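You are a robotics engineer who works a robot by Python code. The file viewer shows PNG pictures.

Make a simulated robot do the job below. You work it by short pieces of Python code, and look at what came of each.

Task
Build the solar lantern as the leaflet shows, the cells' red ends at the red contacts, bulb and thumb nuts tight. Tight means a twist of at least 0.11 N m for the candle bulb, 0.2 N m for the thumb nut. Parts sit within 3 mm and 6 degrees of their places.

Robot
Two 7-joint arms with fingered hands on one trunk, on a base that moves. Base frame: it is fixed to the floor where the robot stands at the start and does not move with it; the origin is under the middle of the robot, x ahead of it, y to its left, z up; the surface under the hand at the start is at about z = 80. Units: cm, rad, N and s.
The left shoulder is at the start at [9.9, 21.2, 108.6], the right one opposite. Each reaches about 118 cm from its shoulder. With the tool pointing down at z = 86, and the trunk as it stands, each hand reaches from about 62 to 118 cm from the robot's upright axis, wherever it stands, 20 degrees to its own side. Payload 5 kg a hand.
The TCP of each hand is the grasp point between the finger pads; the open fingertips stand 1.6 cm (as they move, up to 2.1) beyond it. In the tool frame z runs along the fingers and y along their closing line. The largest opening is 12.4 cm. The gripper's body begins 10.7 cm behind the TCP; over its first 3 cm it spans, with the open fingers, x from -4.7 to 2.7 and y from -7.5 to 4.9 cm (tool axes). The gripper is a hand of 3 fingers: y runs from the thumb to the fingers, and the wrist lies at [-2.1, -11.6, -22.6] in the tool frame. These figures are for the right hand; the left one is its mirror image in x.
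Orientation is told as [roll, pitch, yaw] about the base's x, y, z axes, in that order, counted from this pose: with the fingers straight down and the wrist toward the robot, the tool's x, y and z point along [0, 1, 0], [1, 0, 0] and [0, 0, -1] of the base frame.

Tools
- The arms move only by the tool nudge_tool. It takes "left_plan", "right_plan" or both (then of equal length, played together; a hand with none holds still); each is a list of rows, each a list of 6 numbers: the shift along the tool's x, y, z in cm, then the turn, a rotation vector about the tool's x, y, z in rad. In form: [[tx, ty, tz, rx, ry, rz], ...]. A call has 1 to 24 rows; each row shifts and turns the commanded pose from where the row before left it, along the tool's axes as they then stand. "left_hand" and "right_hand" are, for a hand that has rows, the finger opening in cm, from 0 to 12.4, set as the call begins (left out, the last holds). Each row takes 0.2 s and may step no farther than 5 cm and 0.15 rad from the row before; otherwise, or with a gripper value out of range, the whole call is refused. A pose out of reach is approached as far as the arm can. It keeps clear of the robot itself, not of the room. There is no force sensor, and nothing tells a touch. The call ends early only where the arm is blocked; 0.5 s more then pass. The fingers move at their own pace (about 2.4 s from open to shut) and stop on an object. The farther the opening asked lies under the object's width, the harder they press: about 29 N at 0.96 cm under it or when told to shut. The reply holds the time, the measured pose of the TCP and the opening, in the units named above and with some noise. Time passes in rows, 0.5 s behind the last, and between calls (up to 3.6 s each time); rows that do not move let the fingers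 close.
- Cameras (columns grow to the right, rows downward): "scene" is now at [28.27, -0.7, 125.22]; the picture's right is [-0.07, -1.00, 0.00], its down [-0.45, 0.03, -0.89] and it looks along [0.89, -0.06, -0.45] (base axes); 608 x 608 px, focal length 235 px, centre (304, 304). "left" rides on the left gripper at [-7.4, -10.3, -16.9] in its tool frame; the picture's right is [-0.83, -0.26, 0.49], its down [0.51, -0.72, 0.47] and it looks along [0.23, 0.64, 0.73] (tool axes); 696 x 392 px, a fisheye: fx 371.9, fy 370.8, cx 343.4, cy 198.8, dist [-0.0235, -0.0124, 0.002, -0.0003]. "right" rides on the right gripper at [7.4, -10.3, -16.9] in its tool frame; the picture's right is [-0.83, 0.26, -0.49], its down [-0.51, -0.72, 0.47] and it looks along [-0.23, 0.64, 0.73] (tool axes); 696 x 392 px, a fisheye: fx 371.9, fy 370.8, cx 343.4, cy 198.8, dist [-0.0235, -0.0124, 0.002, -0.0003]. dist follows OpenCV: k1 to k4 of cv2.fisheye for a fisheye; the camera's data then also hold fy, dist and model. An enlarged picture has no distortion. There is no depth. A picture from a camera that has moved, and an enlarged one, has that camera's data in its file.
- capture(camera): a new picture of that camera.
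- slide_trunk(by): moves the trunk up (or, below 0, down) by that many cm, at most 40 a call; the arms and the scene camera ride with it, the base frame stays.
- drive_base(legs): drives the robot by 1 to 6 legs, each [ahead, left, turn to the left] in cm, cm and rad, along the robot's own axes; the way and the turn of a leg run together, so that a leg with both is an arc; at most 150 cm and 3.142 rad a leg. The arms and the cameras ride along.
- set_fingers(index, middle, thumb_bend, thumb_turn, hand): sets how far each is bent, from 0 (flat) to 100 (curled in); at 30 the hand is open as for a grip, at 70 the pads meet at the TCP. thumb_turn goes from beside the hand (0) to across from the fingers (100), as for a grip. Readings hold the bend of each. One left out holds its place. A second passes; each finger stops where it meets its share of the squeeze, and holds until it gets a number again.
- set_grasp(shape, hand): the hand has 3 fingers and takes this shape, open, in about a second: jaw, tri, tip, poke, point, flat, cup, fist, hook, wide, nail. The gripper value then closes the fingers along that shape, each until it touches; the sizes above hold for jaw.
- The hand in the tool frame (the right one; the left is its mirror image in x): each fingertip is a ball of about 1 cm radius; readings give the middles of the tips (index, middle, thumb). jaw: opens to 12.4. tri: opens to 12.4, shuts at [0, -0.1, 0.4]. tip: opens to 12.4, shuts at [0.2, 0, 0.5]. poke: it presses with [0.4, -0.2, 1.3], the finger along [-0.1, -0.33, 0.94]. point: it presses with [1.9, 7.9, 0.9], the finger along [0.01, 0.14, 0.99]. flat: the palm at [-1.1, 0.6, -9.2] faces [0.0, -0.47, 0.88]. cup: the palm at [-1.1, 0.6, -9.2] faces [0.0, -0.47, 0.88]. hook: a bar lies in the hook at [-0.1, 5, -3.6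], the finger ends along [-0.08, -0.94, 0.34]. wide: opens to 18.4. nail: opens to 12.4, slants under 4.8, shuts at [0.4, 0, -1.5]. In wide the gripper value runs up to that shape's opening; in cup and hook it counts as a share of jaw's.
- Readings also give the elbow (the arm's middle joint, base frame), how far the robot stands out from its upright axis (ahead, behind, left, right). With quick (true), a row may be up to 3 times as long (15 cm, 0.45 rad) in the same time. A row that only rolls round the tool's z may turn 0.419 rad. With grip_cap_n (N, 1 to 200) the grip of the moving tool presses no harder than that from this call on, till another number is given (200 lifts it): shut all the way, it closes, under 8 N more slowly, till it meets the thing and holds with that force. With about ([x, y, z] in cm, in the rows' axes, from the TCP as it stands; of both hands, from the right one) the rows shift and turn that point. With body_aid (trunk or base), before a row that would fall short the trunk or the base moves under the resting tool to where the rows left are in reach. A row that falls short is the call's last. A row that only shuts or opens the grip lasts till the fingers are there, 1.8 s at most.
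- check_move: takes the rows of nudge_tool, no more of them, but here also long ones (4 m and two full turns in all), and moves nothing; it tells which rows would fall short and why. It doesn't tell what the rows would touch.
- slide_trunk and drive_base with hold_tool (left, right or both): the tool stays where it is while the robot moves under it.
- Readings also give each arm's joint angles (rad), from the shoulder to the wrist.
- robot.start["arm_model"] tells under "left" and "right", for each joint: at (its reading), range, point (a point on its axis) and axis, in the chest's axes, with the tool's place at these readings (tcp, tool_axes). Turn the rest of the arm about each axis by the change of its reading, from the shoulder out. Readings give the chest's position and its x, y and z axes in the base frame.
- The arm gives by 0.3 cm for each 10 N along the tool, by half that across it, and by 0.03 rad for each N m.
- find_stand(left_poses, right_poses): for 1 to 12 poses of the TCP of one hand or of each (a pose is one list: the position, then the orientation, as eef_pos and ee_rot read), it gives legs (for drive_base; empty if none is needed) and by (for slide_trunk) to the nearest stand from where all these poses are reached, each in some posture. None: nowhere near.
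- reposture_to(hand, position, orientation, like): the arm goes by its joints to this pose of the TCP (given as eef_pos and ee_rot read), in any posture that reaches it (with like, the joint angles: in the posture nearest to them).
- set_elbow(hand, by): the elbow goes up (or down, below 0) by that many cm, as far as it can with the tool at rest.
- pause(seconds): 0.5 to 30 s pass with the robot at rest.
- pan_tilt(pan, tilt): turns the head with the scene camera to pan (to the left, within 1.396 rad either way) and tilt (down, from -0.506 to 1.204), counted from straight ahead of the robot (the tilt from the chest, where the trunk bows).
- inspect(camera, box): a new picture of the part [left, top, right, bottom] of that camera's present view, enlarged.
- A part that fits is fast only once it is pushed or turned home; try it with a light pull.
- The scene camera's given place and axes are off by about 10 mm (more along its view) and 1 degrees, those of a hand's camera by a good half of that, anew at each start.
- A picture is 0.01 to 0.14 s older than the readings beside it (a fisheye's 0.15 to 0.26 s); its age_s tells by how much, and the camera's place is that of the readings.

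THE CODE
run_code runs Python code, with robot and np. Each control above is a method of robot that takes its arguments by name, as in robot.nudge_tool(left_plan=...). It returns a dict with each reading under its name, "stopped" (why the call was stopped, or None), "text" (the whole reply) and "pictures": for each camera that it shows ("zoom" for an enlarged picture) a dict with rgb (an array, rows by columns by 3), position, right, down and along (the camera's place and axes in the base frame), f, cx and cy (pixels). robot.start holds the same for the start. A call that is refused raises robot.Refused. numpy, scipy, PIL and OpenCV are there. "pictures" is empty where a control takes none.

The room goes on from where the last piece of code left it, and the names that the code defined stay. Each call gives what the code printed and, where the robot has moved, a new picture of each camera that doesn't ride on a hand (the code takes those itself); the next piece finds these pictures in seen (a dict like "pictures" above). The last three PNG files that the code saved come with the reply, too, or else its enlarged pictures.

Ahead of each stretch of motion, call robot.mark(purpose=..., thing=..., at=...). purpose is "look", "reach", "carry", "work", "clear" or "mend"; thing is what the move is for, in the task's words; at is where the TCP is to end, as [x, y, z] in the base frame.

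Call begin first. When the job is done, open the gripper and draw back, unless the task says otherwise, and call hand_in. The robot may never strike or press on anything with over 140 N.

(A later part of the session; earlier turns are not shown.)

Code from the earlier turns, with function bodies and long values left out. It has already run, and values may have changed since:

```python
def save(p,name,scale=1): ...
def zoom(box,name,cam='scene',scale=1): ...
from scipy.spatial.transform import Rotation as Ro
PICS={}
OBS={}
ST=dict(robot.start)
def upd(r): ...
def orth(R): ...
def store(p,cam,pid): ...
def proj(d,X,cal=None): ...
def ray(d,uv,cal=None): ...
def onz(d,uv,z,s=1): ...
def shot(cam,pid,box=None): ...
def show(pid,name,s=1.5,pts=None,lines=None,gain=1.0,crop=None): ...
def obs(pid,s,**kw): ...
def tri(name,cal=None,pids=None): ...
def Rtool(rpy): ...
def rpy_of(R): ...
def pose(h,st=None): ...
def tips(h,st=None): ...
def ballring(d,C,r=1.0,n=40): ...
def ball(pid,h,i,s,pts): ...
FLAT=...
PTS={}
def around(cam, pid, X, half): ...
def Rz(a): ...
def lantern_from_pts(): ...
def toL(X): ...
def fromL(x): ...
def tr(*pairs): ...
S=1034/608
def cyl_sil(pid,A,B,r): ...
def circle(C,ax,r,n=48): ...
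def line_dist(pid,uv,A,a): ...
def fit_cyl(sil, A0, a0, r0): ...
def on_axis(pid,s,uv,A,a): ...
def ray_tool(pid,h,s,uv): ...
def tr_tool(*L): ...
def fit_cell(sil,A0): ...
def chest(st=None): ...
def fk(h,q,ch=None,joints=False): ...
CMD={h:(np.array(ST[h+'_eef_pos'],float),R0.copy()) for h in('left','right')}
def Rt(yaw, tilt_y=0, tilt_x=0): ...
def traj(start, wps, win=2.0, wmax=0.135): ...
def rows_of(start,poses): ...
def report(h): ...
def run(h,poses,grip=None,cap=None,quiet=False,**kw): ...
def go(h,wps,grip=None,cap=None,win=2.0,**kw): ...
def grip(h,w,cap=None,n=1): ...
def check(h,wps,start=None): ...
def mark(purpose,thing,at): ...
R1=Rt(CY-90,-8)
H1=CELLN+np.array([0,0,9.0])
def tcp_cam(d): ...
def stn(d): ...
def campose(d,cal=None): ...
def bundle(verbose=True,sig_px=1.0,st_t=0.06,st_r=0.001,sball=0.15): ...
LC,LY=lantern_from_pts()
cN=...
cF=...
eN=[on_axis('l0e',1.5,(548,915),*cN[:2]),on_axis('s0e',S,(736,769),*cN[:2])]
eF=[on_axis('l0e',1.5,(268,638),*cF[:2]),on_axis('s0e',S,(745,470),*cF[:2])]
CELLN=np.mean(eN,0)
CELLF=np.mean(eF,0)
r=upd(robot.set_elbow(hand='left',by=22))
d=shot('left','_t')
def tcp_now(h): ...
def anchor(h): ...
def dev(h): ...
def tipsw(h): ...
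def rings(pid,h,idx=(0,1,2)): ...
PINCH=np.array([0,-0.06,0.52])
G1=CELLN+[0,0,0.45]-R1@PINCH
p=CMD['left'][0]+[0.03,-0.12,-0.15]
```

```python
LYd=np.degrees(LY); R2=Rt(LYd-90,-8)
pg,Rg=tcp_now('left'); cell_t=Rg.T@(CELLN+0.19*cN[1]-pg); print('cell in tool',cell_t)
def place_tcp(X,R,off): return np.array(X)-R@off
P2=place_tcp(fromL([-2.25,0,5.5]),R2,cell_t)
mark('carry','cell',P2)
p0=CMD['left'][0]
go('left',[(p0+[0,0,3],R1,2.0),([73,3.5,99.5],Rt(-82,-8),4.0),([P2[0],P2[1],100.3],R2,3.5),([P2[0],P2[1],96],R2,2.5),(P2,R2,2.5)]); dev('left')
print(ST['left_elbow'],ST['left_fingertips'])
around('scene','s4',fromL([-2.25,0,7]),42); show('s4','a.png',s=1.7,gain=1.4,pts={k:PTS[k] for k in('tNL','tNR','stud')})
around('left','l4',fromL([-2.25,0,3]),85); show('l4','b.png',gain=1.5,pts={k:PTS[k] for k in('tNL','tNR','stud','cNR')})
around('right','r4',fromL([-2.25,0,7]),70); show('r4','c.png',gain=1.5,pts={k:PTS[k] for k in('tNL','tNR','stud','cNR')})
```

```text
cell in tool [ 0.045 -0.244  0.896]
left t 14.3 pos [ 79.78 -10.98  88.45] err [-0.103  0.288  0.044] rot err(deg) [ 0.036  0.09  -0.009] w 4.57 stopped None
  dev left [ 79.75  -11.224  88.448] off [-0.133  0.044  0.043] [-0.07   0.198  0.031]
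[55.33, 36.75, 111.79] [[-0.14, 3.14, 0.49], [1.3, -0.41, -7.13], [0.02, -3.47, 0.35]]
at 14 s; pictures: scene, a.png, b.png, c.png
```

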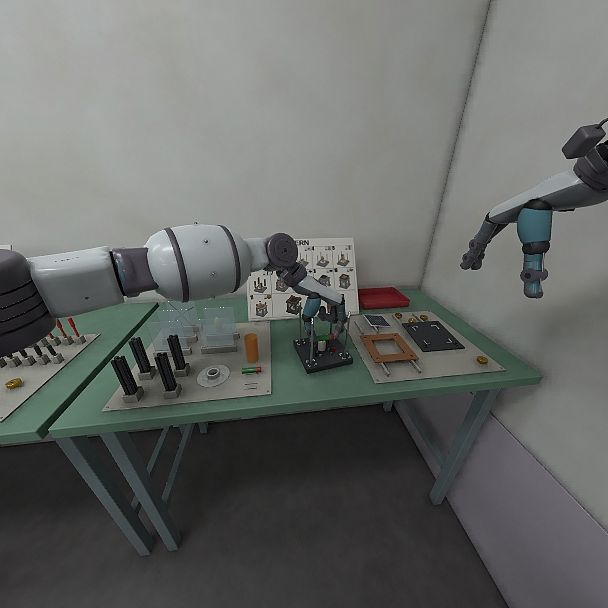

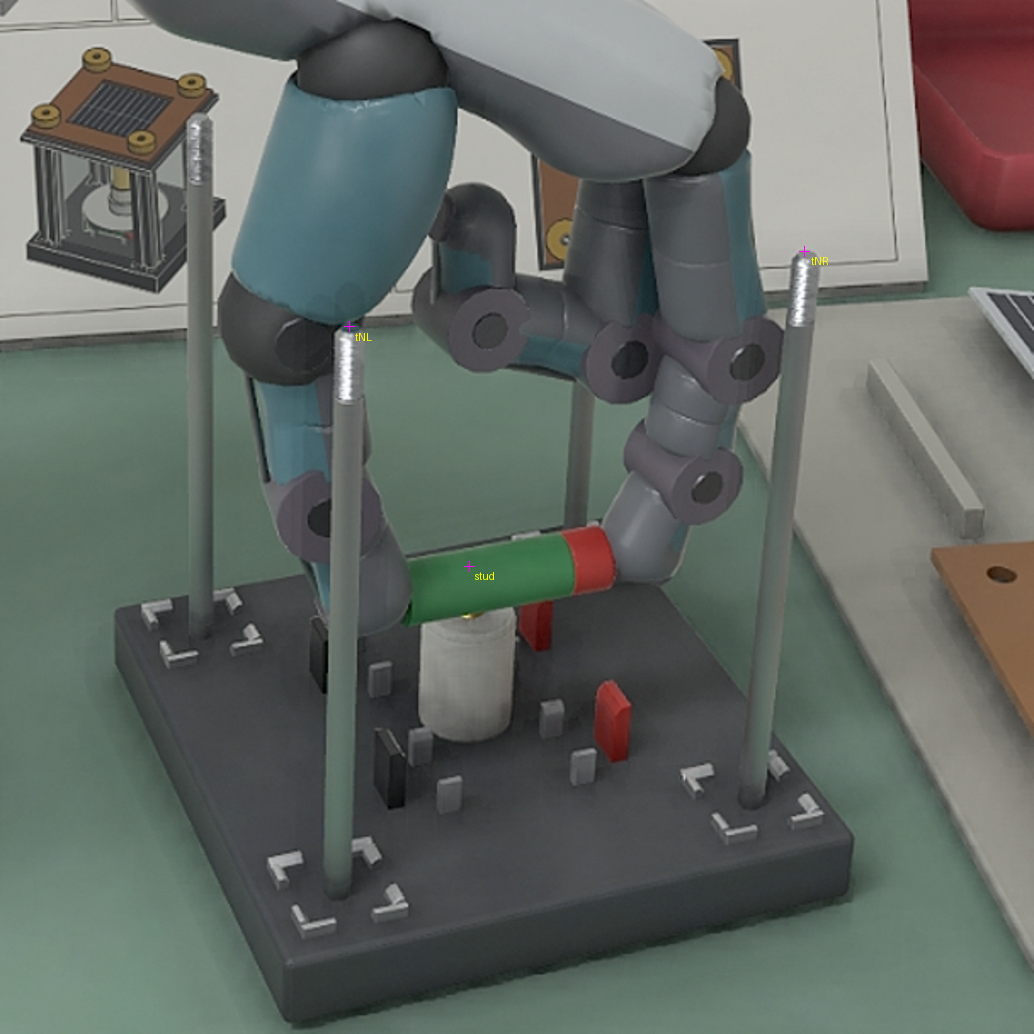

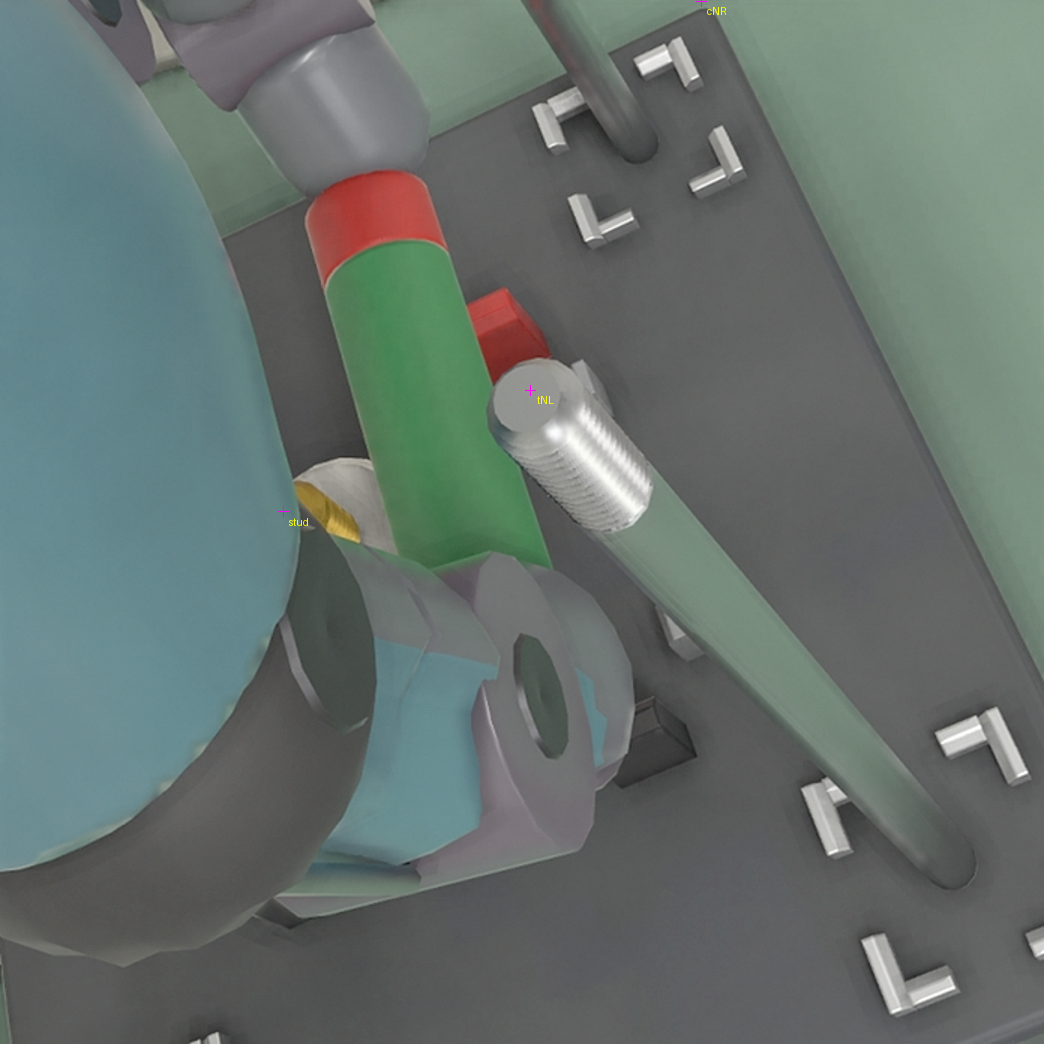

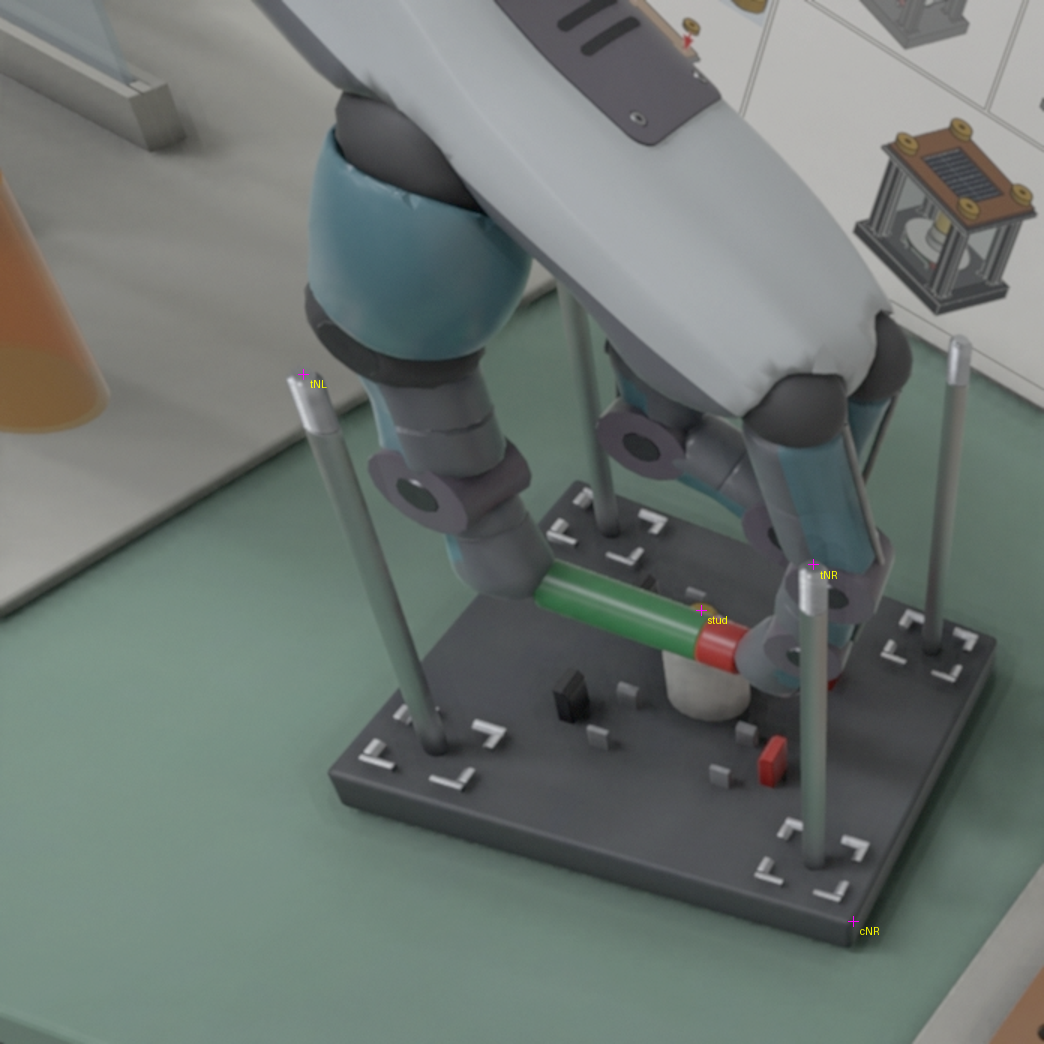

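```python
obs('l4',1.5,tNL=(527,400)); obs('s4',S,tNL=(349,331),tNR=(805,254),tFL=(199,118)); obs('r4',1.5,tNL=(302,379),tNR=(814,569),tFR=(961,341))
obs('l3',1.5,rvL_NR=(603,90))
bundle(verbose=False); LC,LY=lantern_from_pts(); LYd=np.degrees(LY); print(LC,LYd)
pg,Rg=tcp_now('left'); A0=pg+Rg@cell_t
c=fit_cyl([('s4',S,[(420,557),(560,532),(420,622),(575,594)]),('l4',1.5,[(326,290),(396,548),(446,252),(548,562)]),('r4',1.5,[(560,561),(705,617),(545,604),(697,657)])],A0,Rz(LY)[:,1],0.71)
print(toL(A0),toL(c[0]),c[1]@Rz(LY),c[2],c[3])
for a in(('r4',1.5,(702,637.5)),('s4',S,(569.5,562.5)),('l4',1.5,(386,270))): print(toL(on_axis(*a,c[0],c[1])+1.395*c[1]))
print('contact bottoms',toL(onz('l4',(695,756),LC[2],1.5)),toL(onz('l4',(620,788),LC[2],1.5)),toL(onz('r4',(761,782),LC[2],1.5)),toL(onz('r4',(574,722),LC[2],1.5)))
```

```text
cost 23.112019972217222 rb [0.9   1.096]
scene [ 0.856  0.895 -1.218] [ 0.163  0.117 -0.265] sd [0.163 0.11  0.08 ]
left [-0.295  0.11   0.29 ] [ 0.425 -0.849  0.376] sd [0.05  0.072 0.095]
right [ 0.007 -0.679  0.058] [-0.133 -0.089 -0.197] sd [0.122 0.084 0.148]
['left', '47.7', '20.02', '123.42'] [ 0.024  0.017 -0.018] [ 0.01 -0.02  0.05] sd 
['left', '64.47', '18.23', '108.05'] [-0.018  0.053 -0.015] [ 0.019  0.007 -0.046] sd 
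['left', '64.6', '18.63', '100.03'] [ 0.004 -0.033  0.025] [-0.016 -0.003 -0.001] sd 
['left', '64.73', '18.41', '99.88'] [-0.077  0.018 -0.025] [ 0.011  0.021 -0.014] sd 
['left', '72.43', '-2.48', '106.21'] [ 0.002 -0.014  0.007] [-0.003 -0.001 -0.001] sd 
['right', '55.43', '-32.58', '126.97'] [-0.    -0.024  0.02 ] [-0.019  0.002  0.009] sd 
['right', '55.44', '-32.58', '126.97'] [0.036 0.019 0.008] [ 0.013 -0.014 -0.007] sd 
['scene', '28.22', '-0.7', '125.36'] [0.    0.003 0.001] [ 0.002 -0.001  0.002] sd 
['scene', '28.22', '-0.69', '125.34'] [-0.005  0.001 -0.012] [-0.001  0.009  0.002] sd 
['scene', '28.27', '-0.7', '125.22'] [-0.008 -0.002 -0.004] [-0.003  0.007 -0.001] sd 
['scene', '28.34', '-0.7', '124.99'] [ 0.007 -0.004  0.014] [ 0.001 -0.015 -0.003] sd 
[ 81.989 -10.509  81.961] 14.327350584042486
[-2.43   0.105  5.594] [-2.244  0.105  5.852] [0.024 1.    0.014] 0.6719960706419331 [-0.143 -0.08   0.195  0.141 -0.075 -0.122  0.107  0.178  0.206  0.185 -0.252 -0.339]
[-2.236  0.44   5.856]
[-2.246  0.003  5.85 ]
[-2.246 -0.007  5.85 ]
contact bottoms [-2.738  2.799  0.   ] [-1.761  2.802  0.   ] [-2.501 -2.528  0.   ] [-2.486  2.671  0.   ]
at 14 s; pictures: none, as the robot has not moved
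```

```python
def cell_lines(pid,Cc,a): return cyl_sil(pid,Cc-2.4*a,Cc+2.5*a,0.705)+[circle(Cc-1.395*a,a,0.705)]
pg,Rg=tcp_now('left'); A0=pg+Rg@cell_t; a0=-Rg[:,1]
around('scene','s5',A0,20); show('s5','a.png',s=1.7,gain=1.3,lines=cell_lines('s5',A0,a0)+rings('s5','left',(0,2)))
around('right','r5',A0,35); show('r5','b.png',gain=1.3,lines=cell_lines('r5',A0,a0)+rings('r5','left',(0,2)))
around('left','l5',A0,60); show('l5','c.png',gain=1.3,lines=cell_lines('l5',A0,a0)+rings('l5','left',(0,2)))
```

```text
at 14 s; pictures: a.png, b.png, c.png
```

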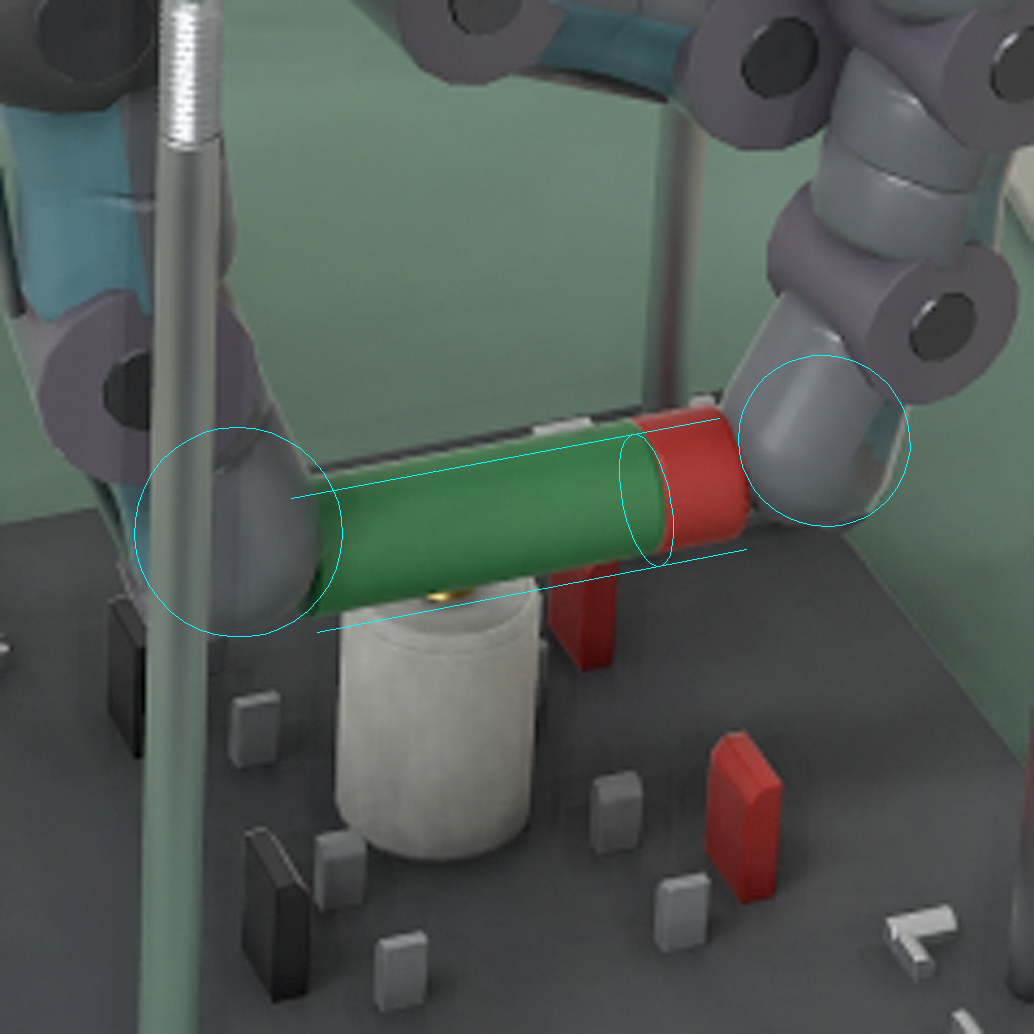

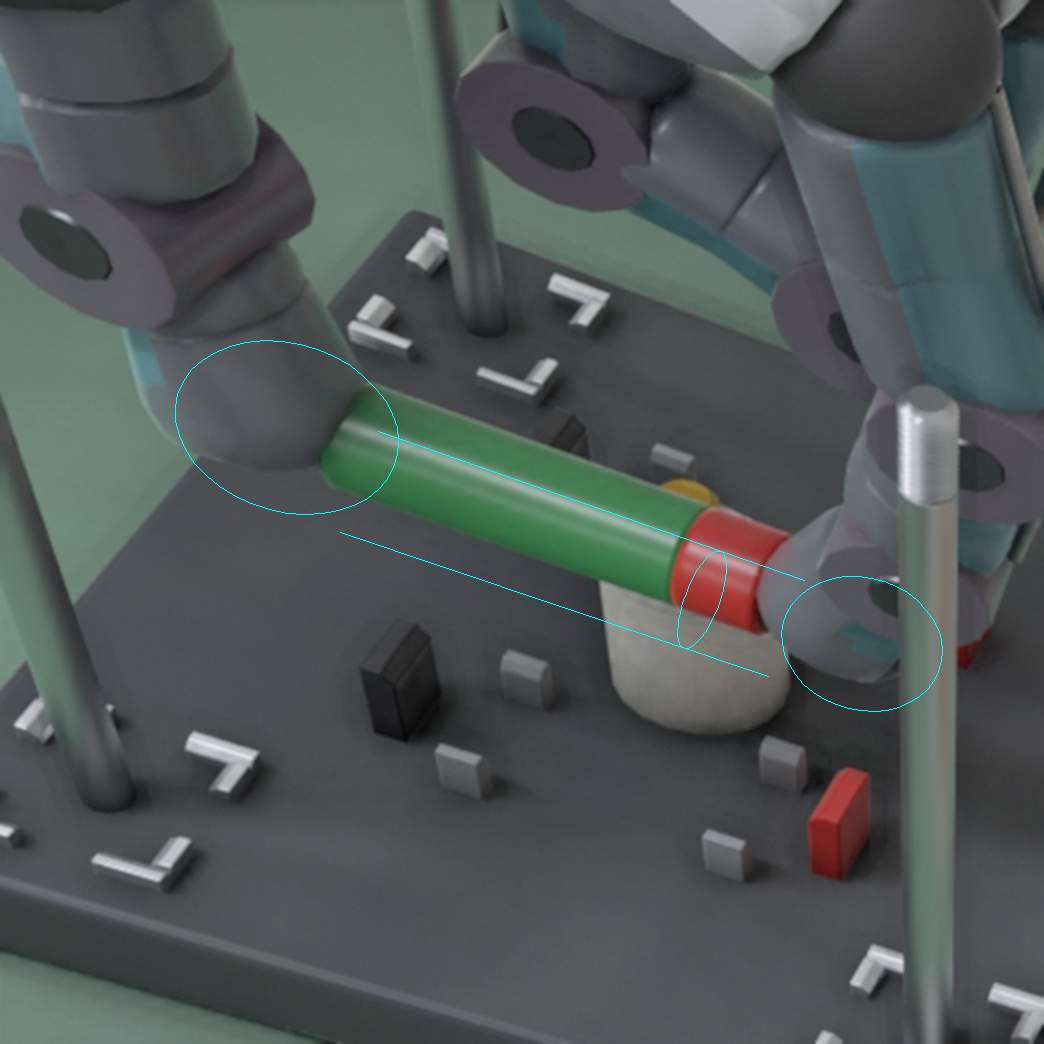

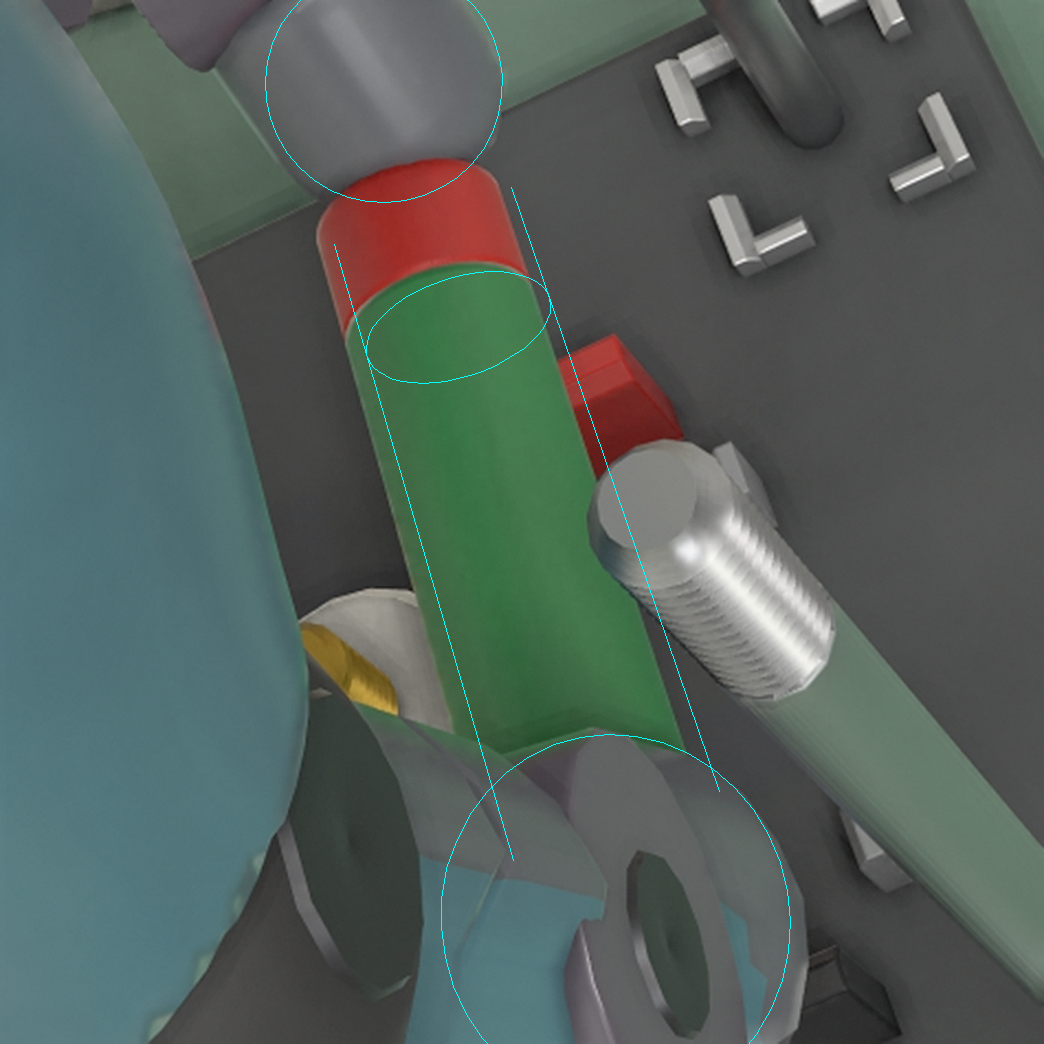

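```python
print([(k,PICS[k]['age_s'],PICS[k]['pos']) for k in('s4','l4','r4','s5','r5','l5')])
print('tNR in r5',proj('r5',PTS['tNR'])*1.5)
r=upd(robot.pause(seconds=0.5)); print(ST['time_s'],ST['left_eef_pos'],ST['left_ee_rot']); dev('left')
pg,Rg=tcp_now('left'); A0=pg+Rg@cell_t; a0=-Rg[:,1]
around('scene','s5',A0,20); show('s5','a.png',s=1.7,gain=1.3,lines=cell_lines('s5',A0,a0)+rings('s5','left',(0,2)))
around('right','r5',A0,35); show('r5','b.png',gain=1.3,lines=cell_lines('r5',A0,a0)+rings('r5','left',(0,2)),pts={'tNR':PTS['tNR']})
around('left','l5',A0,60); show('l5','c.png',gain=1.3,lines=cell_lines('l5',A0,a0)+rings('l5','left',(0,2)),pts={'tNL':PTS['tNL']})
print([(k,PICS[k]['age_s'],PICS[k]['pos']) for k in('s5','r5','l5')])
```

```text
[('s4', 0.043, array([ 28.34,  -0.7 , 124.99])), ('l4', 0.181, array([ 72.43,  -2.48, 106.21])), ('r4', 0.242, array([ 55.44, -32.58, 126.97])), ('s5', 0.043, array([ 28.34,  -0.7 , 124.99])), ('r5', 0.242, array([ 55.44, -32.58, 126.97])), ('l5', 0.181, array([ 72.43,  -2.48, 106.21]))]
tNR in r5 [929.882 403.131]
14.8 [79.78, -10.99, 88.5] [-0.141, 0.001, -1.321]
  dev left [ 79.755 -11.229  88.497] off [-0.128  0.038  0.092] [-0.087  0.149  0.032]
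[('s5', 0.051, array([ 28.34,  -0.7 , 124.99])), ('r5', 0.216, array([ 55.44, -32.58, 126.96])), ('l5', 0.155, array([ 72.42,  -2.48, 106.25]))]
at 15 s; pictures: scene, a.png, b.png, c.png
```

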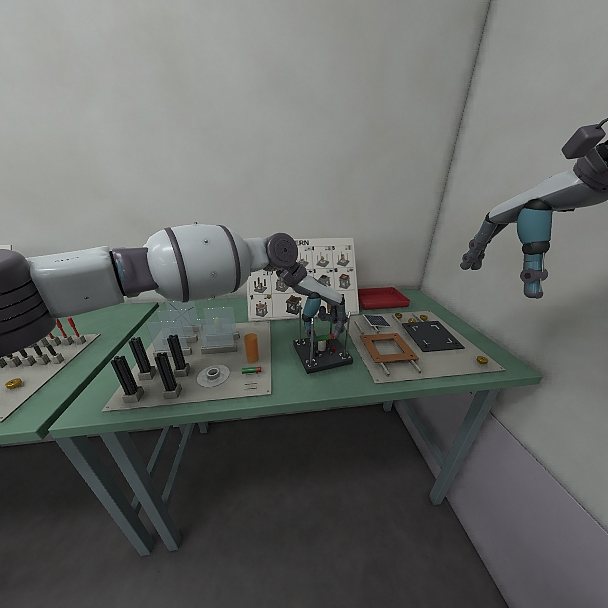

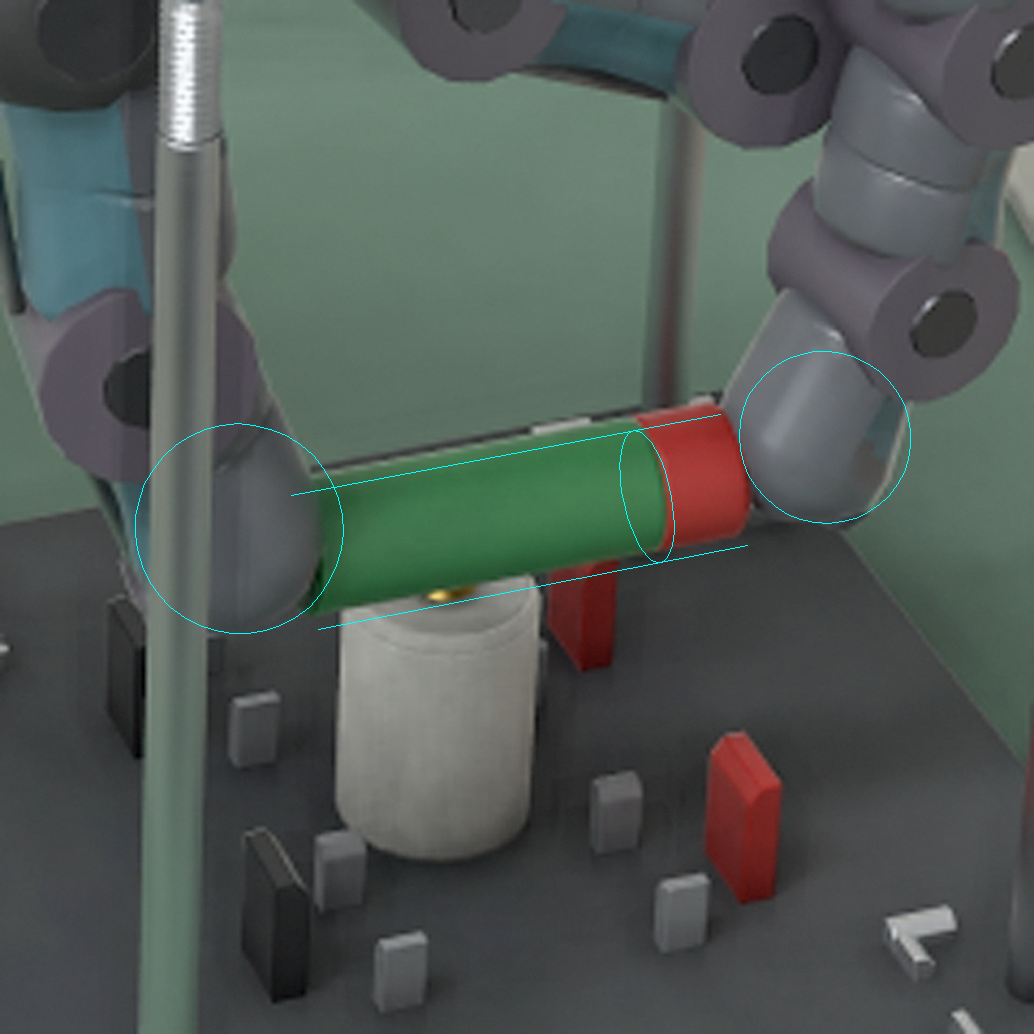

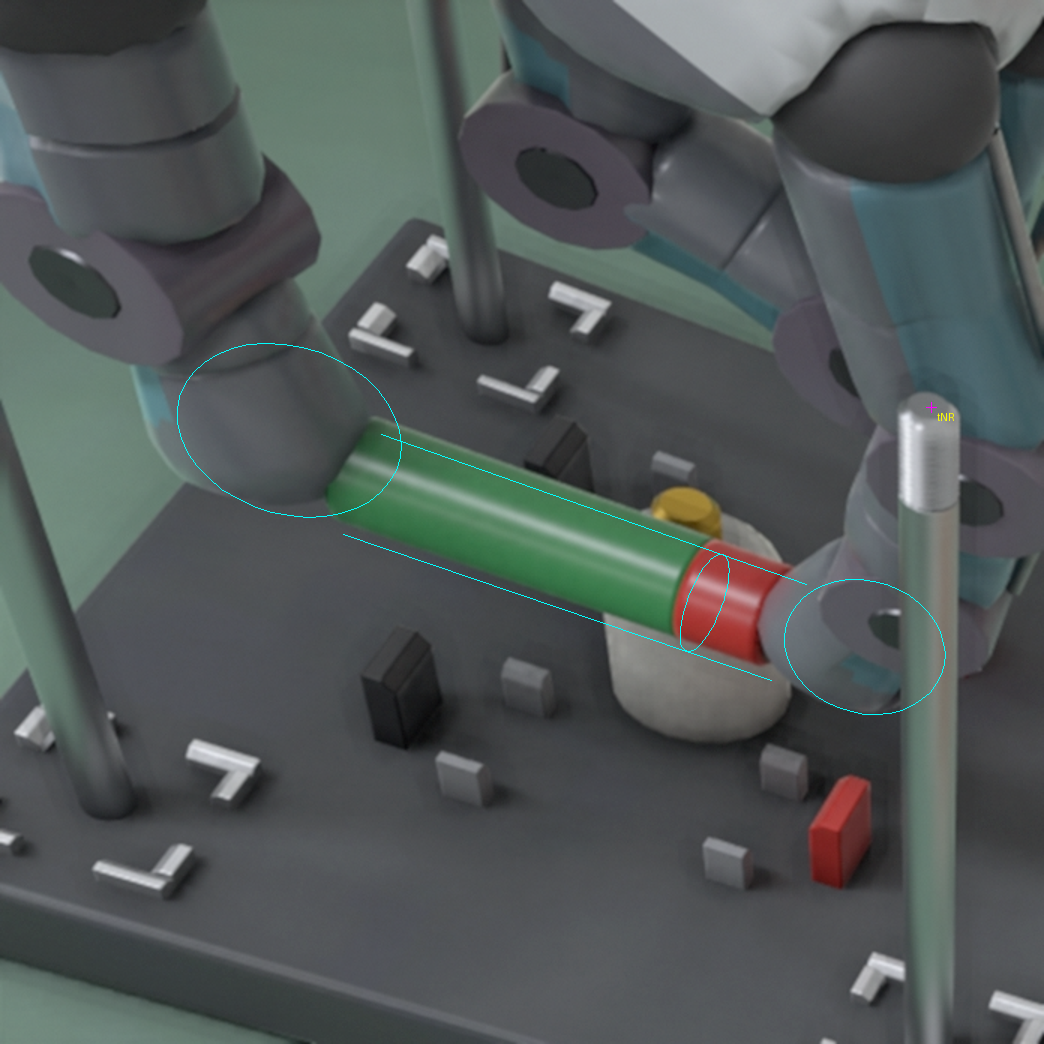

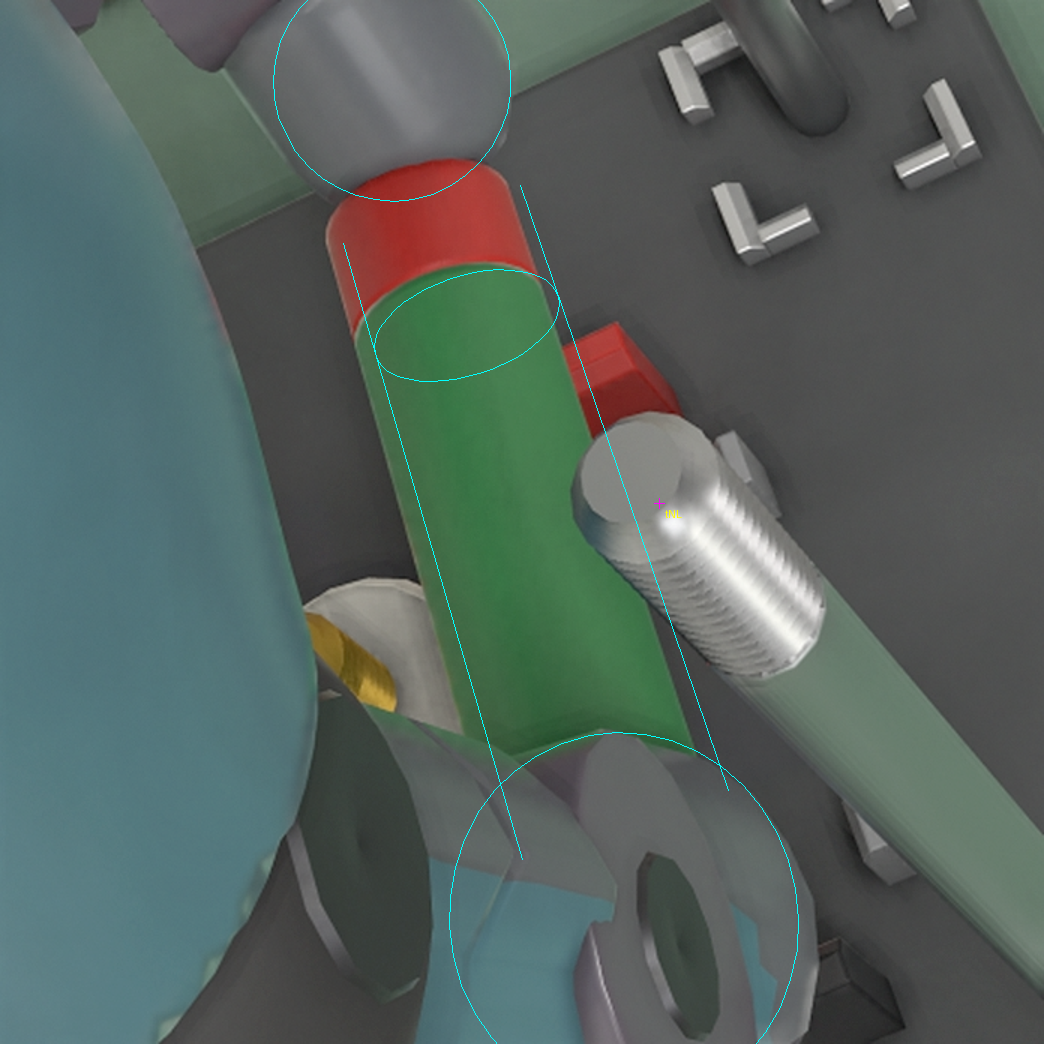

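```python
for k in list(OBS):
    if k[0] in('l1a','l1b','l2','l4','r4'): del OBS[k]
obs('l5',1.5,tNL=(631,474)); obs('r5',1.5,tNR=(927,406))
shot('left','l5w'); show('l5w','a.png',gain=1.3,pts={k:PTS[k] for k in PTS if k[0] in 'rfn'})
around('left','l5a',PTS['rvR_NL']*0.5+PTS['fhNR']*0.5,60); show('l5a','b.png',pts={k:PTS[k] for k in['rvR_NL','fhNL','fhNR','rhNL','rhNR','nut4']})
around('left','l5b',PTS['nut4']*0.5+PTS['rhNR']*0.5,50); show('l5b','c.png',pts={k:PTS[k] for k in['rvR_NL','fhNL','fhNR','rhNL','rhNR','nut4','tNR']})
```

```text
at 15 s; pictures: a.png, b.png, c.png
```

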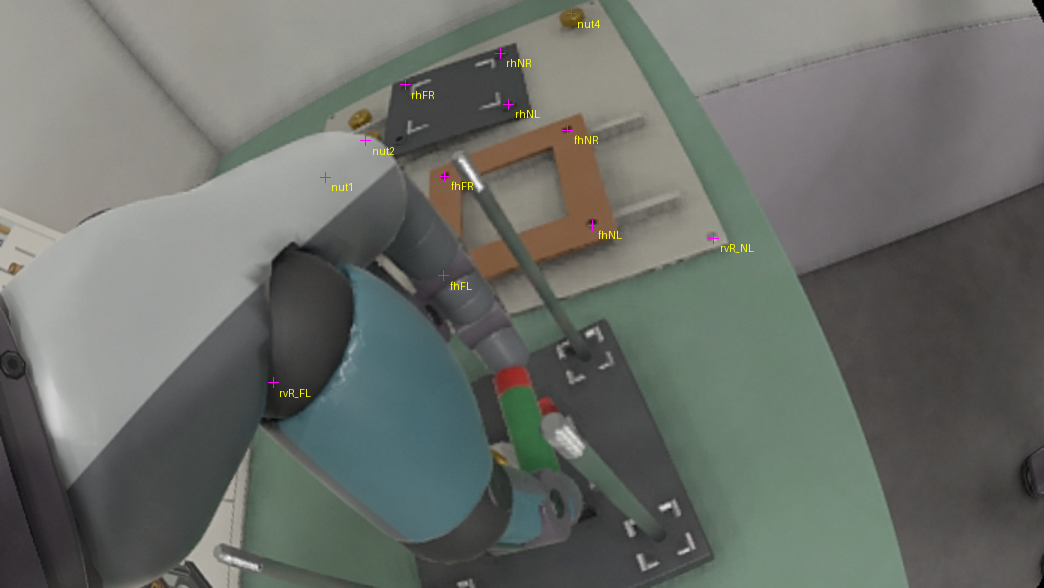

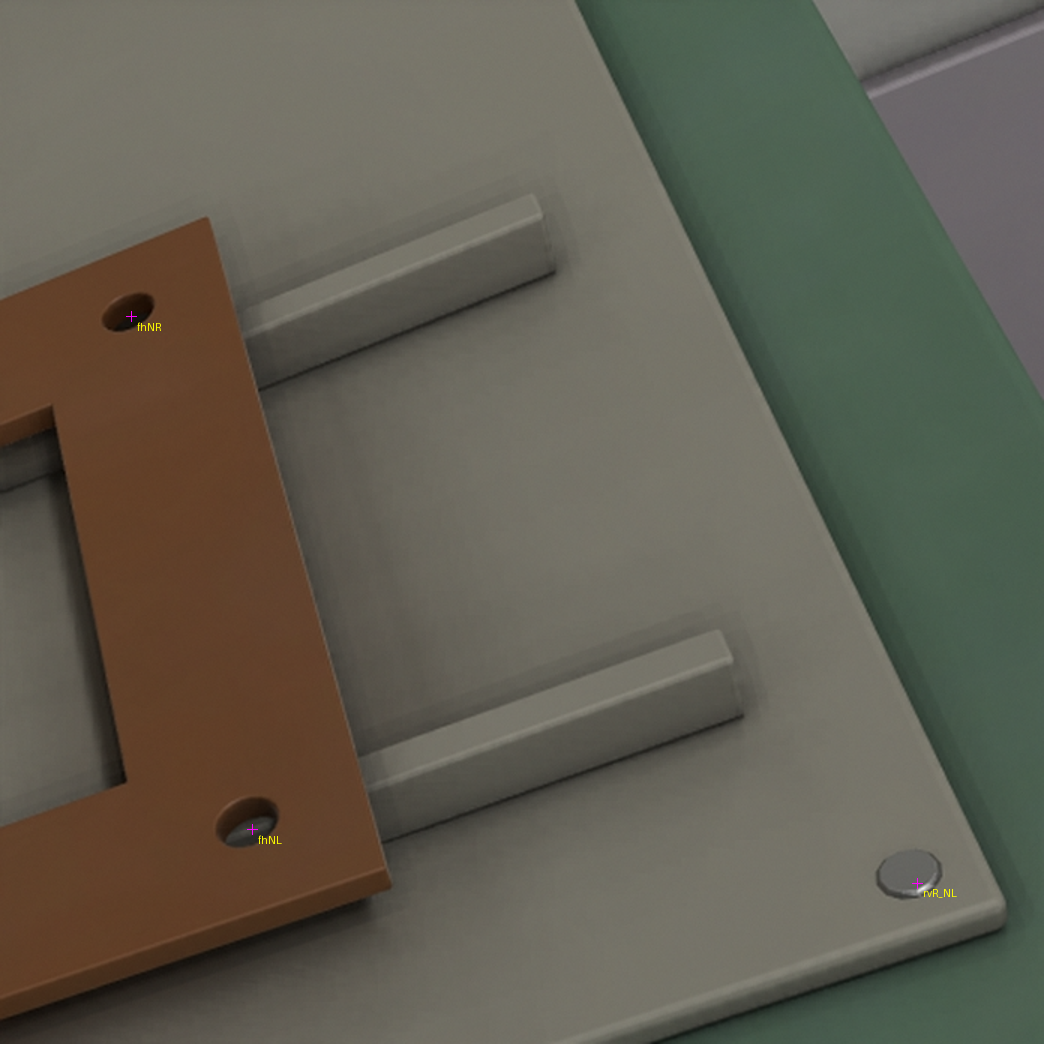

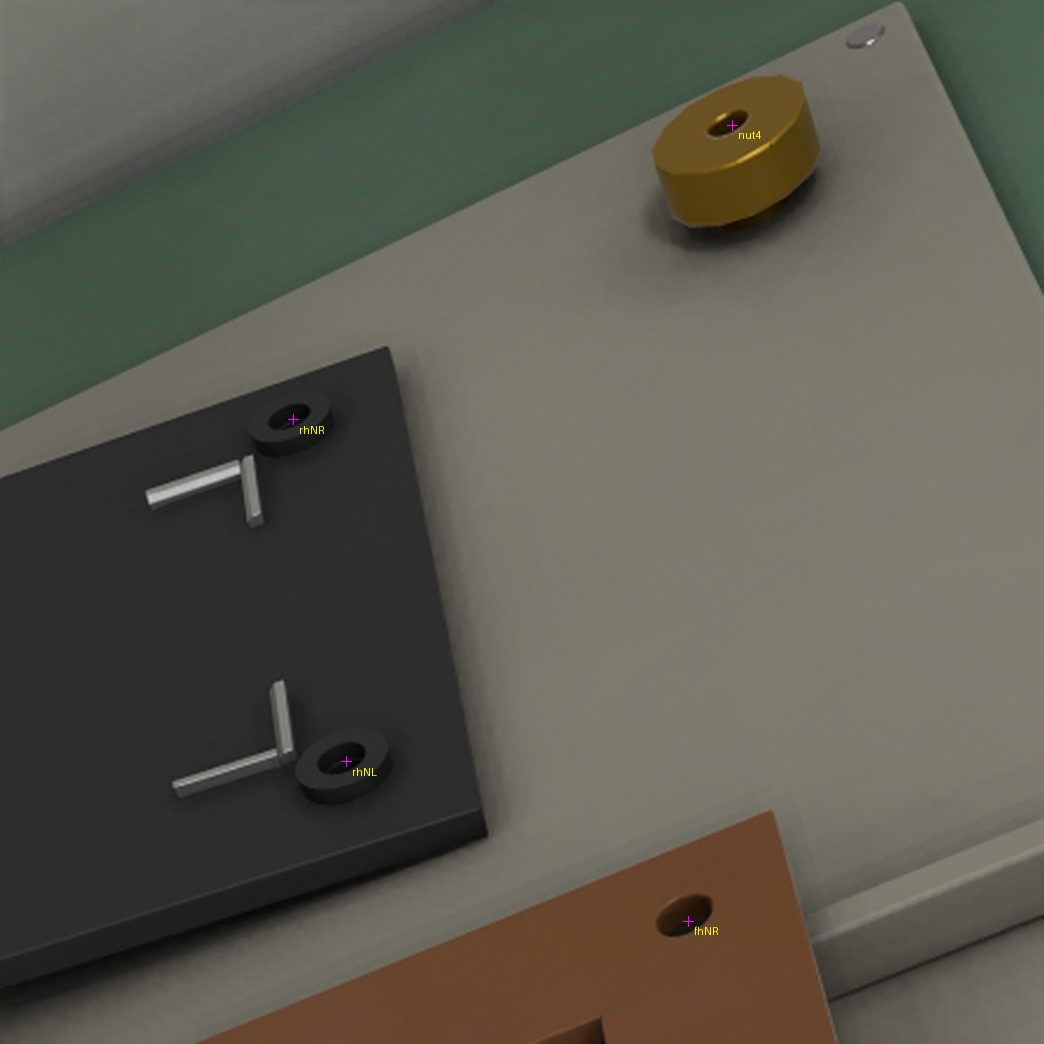

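```python
obs('l5a',1.5,fhNR=(128,312),fhNL=(247,822),rvR_NL=(909,872))
obs('l5b',1.5,nut4=(727.5,124),rhNR=(289,416),rhNL=(341.5,758),rvR_NR=(865,35))
FLAT[2].append('rvR_NR')
around('left','l5c',PTS['tNR']*0.5+PTS['fhFR']*0.5,40); show('l5c','a.png',pts={k:PTS[k] for k in['tNR','fhFR','rhFR']})
around('left','l5d',PTS['tFL'],30); show('l5d','b.png',pts={k:PTS[k] for k in['tFL']})
```

```text
at 15 s; pictures: a.png, b.png
```

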